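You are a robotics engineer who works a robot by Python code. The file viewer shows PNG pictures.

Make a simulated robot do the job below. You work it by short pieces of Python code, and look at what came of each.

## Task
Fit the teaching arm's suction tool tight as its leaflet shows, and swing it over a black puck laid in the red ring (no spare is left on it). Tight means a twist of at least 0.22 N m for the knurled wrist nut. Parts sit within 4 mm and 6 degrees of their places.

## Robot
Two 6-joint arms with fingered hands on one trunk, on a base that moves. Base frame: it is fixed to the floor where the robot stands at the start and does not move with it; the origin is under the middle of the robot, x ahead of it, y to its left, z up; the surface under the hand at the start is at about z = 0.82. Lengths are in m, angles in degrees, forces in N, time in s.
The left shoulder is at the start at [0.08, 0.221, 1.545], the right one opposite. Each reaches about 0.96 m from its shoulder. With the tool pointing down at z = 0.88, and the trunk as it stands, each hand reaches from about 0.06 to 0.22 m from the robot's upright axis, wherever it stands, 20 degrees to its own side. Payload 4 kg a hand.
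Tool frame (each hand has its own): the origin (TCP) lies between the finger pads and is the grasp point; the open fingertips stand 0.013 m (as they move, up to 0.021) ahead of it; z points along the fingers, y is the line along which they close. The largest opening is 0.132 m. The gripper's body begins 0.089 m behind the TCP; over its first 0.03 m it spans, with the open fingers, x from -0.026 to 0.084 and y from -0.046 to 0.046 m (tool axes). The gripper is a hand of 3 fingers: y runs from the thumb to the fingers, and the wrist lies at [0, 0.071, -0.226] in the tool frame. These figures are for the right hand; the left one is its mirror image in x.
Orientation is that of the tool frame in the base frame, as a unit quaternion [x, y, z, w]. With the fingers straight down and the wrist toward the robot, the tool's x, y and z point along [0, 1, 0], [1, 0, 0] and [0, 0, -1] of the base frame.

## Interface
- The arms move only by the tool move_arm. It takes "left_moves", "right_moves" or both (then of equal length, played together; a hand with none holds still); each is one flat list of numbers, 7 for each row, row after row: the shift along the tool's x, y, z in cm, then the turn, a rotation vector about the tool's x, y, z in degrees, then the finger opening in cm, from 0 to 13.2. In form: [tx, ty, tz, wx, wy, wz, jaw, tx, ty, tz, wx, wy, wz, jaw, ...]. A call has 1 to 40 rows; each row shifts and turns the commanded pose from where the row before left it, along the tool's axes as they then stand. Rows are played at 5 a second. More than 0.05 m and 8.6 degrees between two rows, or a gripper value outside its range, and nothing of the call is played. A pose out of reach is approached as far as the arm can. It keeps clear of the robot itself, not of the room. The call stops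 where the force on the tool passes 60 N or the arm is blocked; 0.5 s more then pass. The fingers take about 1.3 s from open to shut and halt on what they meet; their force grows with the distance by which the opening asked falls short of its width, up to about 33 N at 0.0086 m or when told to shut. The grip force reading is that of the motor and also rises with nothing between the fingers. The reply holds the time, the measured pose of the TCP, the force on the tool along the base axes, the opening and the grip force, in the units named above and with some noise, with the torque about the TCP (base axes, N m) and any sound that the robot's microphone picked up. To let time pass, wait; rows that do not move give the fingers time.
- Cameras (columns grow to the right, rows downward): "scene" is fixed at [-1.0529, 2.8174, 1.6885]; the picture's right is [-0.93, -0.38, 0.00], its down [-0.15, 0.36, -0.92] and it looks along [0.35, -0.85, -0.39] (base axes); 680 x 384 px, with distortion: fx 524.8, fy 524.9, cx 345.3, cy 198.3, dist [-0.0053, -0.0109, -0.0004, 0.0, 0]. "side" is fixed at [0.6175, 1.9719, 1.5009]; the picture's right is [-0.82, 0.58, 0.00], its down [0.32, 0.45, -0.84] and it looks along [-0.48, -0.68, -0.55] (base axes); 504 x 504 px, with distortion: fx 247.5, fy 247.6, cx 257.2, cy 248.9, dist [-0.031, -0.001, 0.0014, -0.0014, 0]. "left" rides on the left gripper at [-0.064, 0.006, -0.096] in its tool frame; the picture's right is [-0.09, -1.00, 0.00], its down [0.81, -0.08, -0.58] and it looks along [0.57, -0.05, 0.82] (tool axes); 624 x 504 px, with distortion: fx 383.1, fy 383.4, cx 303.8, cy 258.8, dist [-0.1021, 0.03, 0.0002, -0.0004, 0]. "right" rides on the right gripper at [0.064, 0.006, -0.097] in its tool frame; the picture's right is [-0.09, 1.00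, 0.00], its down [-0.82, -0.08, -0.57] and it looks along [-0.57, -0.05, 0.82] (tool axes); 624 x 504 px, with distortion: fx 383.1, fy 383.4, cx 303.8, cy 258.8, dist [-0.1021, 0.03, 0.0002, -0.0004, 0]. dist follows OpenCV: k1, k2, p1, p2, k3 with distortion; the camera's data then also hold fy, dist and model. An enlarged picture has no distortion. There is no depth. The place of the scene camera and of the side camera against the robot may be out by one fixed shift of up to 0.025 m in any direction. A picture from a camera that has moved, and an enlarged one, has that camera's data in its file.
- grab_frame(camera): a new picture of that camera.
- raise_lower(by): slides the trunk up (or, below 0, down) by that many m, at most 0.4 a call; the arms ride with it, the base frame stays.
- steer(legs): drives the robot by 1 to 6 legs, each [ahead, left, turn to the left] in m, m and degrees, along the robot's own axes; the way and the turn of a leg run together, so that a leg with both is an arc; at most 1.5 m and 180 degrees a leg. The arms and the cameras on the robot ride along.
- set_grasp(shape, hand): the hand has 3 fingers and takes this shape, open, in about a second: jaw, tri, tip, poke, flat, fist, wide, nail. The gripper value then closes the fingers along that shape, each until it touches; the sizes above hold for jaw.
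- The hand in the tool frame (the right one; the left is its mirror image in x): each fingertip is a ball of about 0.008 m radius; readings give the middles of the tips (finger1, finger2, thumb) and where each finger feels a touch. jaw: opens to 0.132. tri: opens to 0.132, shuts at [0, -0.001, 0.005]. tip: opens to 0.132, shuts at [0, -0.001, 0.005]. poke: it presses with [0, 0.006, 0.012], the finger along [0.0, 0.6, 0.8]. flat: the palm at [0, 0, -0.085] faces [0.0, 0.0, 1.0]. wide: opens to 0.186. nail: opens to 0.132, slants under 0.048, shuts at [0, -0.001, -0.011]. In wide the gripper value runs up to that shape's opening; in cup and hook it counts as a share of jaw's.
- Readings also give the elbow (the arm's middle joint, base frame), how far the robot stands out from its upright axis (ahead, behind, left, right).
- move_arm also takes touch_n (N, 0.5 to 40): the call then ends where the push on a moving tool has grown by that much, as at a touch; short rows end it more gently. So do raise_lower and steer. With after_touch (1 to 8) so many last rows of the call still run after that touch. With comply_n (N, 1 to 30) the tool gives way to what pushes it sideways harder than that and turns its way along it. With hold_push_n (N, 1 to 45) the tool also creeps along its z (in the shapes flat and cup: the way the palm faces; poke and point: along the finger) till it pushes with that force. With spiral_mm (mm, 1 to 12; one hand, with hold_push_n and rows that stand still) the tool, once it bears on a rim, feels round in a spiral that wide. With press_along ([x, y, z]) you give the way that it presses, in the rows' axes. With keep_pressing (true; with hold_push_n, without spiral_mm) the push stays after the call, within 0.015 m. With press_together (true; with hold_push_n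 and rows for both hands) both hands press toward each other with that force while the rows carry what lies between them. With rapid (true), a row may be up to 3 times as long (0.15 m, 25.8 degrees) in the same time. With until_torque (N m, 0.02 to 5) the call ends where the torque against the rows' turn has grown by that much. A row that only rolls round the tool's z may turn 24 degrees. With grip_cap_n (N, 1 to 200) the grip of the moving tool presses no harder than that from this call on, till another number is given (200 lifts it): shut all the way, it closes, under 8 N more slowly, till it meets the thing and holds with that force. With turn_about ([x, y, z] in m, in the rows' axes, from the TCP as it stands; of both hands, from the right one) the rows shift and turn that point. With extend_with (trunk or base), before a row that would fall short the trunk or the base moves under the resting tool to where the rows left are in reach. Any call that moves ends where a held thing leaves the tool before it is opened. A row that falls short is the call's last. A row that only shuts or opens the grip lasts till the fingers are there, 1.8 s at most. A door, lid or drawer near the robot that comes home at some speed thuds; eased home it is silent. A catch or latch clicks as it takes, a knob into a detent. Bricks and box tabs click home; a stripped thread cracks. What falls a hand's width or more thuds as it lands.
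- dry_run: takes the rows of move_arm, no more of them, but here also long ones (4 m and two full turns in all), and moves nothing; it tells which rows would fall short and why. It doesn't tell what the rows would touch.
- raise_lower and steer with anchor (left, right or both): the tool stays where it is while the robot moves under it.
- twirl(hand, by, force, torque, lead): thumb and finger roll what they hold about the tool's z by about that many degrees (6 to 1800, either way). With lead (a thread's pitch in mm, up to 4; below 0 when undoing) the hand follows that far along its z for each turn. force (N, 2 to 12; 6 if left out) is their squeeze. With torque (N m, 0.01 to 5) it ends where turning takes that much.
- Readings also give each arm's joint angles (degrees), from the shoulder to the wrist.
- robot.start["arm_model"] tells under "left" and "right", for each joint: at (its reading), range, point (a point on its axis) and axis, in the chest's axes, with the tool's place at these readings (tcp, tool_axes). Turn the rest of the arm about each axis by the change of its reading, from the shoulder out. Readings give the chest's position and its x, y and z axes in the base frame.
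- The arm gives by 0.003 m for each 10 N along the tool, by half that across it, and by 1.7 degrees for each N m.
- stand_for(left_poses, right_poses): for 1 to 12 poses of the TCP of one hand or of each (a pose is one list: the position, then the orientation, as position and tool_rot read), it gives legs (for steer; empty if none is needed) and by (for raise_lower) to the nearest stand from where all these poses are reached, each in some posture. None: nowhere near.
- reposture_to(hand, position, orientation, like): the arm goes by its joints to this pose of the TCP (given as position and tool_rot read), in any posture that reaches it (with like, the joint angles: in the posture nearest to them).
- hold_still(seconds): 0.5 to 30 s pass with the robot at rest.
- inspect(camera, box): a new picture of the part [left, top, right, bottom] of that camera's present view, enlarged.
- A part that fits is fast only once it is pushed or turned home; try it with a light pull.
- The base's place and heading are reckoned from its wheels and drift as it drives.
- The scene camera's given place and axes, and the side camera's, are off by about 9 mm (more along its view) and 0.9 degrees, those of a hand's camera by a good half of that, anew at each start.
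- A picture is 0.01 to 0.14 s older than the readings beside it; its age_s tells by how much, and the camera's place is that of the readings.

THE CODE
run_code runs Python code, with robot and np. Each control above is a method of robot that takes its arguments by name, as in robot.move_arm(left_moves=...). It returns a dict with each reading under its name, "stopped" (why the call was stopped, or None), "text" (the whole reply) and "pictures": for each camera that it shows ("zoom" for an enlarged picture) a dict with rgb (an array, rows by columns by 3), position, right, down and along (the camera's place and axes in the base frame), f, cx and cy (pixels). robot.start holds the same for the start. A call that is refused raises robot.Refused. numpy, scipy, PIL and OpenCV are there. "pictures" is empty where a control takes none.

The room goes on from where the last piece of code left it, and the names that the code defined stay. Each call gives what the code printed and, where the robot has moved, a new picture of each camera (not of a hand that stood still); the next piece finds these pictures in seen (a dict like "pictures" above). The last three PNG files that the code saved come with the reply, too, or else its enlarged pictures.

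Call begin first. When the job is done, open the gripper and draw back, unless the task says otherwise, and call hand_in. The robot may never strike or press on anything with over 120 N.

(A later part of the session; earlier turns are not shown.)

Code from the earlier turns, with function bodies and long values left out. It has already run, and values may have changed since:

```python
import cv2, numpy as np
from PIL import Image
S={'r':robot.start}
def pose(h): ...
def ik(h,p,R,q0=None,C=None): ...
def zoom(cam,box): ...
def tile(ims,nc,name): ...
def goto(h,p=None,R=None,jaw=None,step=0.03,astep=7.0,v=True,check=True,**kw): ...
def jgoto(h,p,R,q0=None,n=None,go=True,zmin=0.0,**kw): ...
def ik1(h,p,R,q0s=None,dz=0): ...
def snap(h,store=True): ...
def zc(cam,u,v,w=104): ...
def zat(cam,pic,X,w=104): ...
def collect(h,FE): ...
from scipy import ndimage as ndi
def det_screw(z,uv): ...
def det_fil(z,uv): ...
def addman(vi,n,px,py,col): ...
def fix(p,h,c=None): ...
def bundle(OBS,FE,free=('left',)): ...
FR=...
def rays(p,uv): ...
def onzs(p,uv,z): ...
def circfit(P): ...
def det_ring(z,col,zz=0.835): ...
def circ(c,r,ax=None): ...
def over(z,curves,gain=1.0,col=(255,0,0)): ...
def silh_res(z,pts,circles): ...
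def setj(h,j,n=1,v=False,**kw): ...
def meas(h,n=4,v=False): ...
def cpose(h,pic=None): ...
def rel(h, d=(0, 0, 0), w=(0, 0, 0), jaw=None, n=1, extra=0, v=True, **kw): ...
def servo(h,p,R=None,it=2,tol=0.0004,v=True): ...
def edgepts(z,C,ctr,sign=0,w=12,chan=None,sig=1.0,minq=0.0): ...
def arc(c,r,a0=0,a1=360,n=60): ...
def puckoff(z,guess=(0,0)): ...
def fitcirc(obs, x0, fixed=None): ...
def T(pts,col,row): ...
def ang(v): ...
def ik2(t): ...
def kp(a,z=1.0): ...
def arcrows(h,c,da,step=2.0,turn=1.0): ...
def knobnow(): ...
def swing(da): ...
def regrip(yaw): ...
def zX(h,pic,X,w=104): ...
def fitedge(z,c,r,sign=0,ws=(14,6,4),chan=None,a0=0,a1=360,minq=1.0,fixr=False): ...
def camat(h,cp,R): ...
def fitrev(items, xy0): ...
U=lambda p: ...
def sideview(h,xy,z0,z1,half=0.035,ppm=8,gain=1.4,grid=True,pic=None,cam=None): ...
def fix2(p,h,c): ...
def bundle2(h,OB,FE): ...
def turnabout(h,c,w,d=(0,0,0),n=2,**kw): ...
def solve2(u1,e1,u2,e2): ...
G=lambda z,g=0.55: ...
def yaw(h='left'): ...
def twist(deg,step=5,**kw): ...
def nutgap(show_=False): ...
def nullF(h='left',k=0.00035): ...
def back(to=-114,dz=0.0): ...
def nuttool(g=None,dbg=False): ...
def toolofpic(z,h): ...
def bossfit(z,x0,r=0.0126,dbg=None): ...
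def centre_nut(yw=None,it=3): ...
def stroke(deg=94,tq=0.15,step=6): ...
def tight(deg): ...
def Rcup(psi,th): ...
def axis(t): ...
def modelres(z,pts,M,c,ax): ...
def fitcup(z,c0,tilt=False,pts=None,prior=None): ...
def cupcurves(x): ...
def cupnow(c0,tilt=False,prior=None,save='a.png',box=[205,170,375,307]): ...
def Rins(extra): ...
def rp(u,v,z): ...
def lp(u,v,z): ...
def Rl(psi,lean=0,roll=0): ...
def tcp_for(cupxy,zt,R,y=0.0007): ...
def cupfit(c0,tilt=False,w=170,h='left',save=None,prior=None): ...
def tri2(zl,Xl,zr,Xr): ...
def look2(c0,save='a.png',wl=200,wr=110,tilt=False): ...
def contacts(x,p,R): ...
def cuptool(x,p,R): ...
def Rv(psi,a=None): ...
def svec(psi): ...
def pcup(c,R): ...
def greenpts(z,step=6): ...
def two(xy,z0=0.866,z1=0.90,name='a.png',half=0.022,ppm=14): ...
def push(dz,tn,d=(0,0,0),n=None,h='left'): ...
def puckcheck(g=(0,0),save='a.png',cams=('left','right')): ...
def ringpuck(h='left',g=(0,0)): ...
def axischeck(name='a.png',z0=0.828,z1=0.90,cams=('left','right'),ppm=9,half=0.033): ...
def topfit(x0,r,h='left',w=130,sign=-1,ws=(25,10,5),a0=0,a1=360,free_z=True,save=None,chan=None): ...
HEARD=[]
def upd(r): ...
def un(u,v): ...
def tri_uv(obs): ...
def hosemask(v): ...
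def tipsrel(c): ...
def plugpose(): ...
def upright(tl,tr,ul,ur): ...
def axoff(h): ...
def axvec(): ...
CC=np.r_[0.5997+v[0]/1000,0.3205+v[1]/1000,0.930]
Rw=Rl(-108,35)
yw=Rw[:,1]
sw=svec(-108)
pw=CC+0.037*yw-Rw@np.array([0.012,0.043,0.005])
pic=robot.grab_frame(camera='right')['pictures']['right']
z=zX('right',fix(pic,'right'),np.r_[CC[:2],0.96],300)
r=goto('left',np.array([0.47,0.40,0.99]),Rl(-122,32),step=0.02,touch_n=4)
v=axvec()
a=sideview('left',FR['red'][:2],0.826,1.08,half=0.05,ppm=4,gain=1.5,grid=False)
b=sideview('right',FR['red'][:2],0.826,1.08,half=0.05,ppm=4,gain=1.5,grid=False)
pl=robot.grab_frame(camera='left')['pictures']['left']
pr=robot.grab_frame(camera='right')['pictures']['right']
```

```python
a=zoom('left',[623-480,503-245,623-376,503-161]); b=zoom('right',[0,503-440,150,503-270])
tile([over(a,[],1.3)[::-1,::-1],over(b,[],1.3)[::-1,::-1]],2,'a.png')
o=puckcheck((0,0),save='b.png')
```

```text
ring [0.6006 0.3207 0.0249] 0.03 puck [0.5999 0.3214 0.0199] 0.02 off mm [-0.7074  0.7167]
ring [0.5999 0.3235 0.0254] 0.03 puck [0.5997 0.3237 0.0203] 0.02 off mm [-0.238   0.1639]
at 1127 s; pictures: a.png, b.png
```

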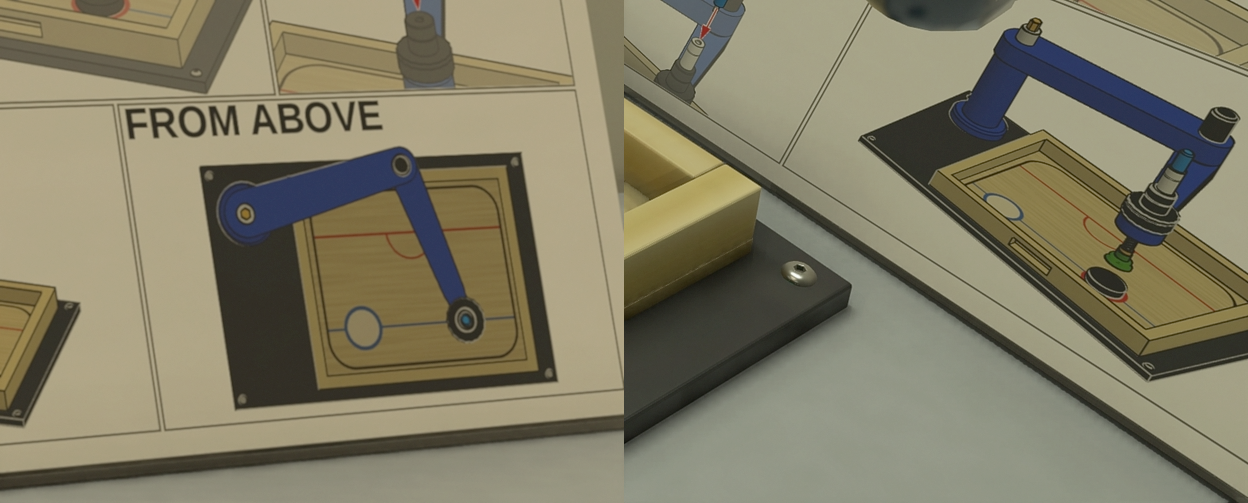

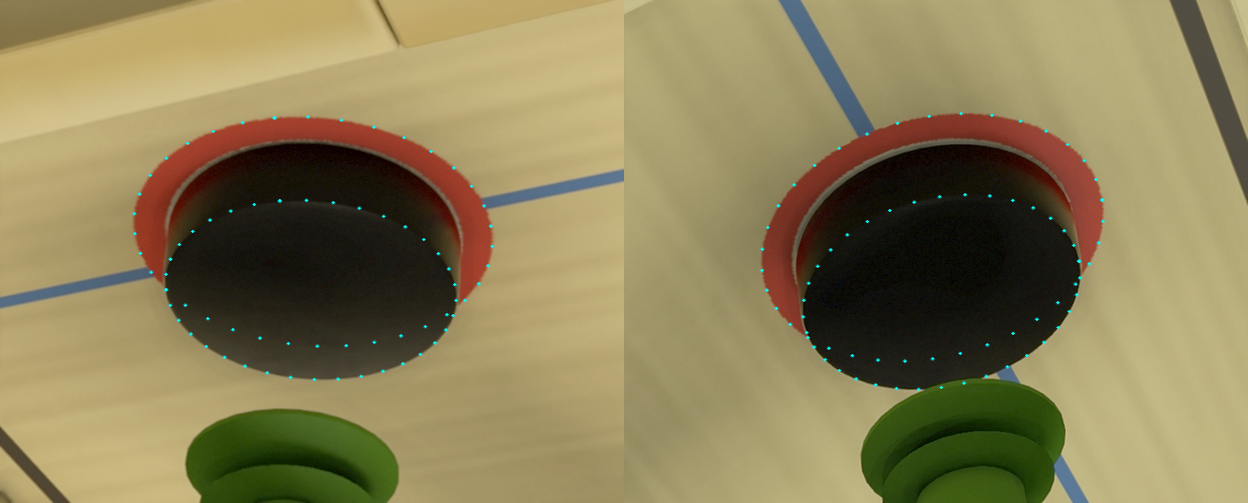

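```python
r=goto('left',np.array([0.45,0.43,1.05]),None,step=0.02,touch_n=5)
pR,R_=pose('right')
r=goto('right',pR+np.array([-0.01,-0.04,0.03]),None,step=0.02,touch_n=5)
upd(robot.hold_still(seconds=3)); v=axvec()
pl=robot.grab_frame(camera='left')['pictures']['left']; pr=robot.grab_frame(camera='right')['pictures']['right']
tile([over(pl,[],1.3)[::-1,::-1],over(pr,[],1.3)[::-1,::-1]],2,'b.png'); print(HEARD)
```

```text
left t 1130.0 pos [0.4498, 0.4288, 1.0507] rot [0.924, -0.266, 0.263, 0.077] F [-0.1, -0.1, -0.2] T [0.01, 0.01, 0.0] open 0.1319 grip 0.1 J [-65.0, -25.0, 0.0, 127.2, -50.7, -103.0, -51.0] stopped None
right t 1132.6 pos [0.5503, 0.126, 1.0478] rot [-0.476, 0.841, 0.128, 0.224] F [-1.0, 0.4, -0.6] T [-0.03, 0.02, 0.0] open 0.1321 grip 0.0 J [23.1, -15.7, 0.0, 120.9, 24.0, -63.0, -170.0] stopped None
left cup w 27.8 ring w 49.9 off 0.28 [-0.56 -0.83]
right cup w 28.3 ring w 50.4 off -0.17 [ 0.94 -0.35]
axis off ring, mm [-0.2 -0.2 -0. ] 0.3
[(901.5, 'heard: snap'), (1050.6, 'heard: snap'), (1062.0, 'heard: pop'), (1065.7, 'heard: snap')]
at 1136 s; pictures: scene, right, left, side, b.png
```

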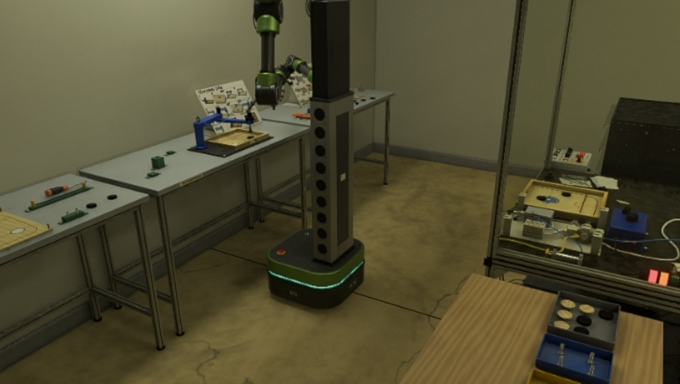

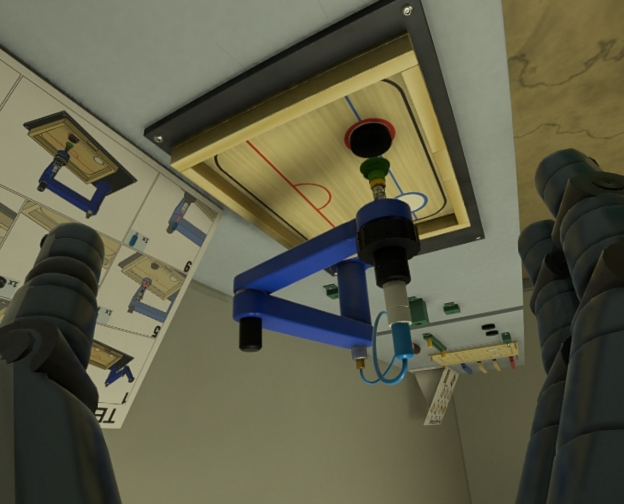

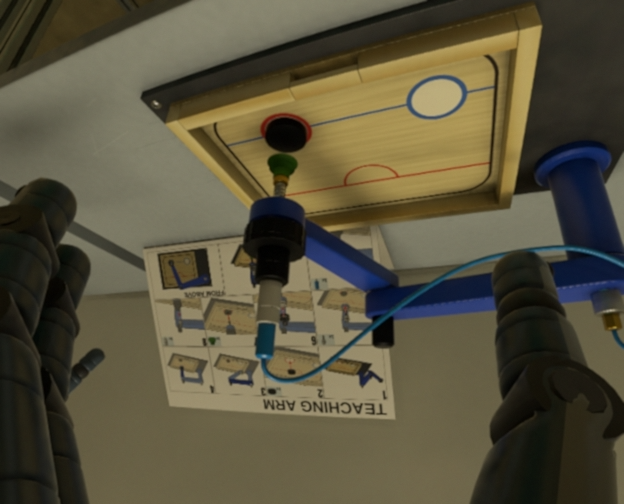

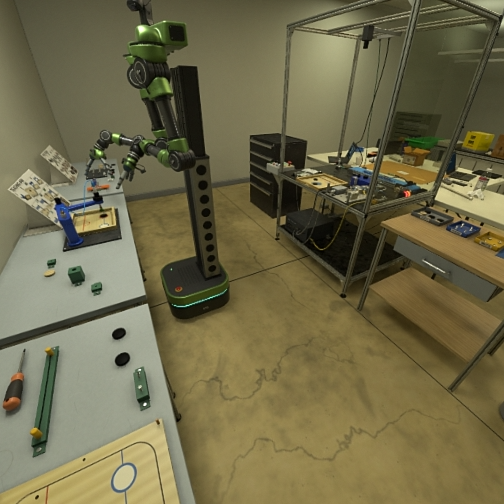

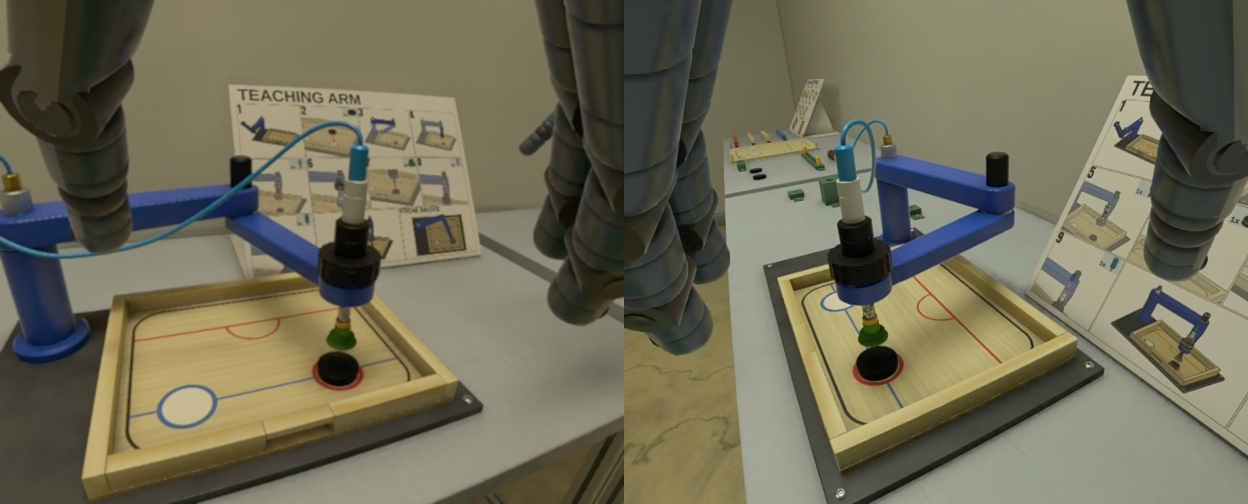

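Request:
hand_in()

```text
Handed in.
```

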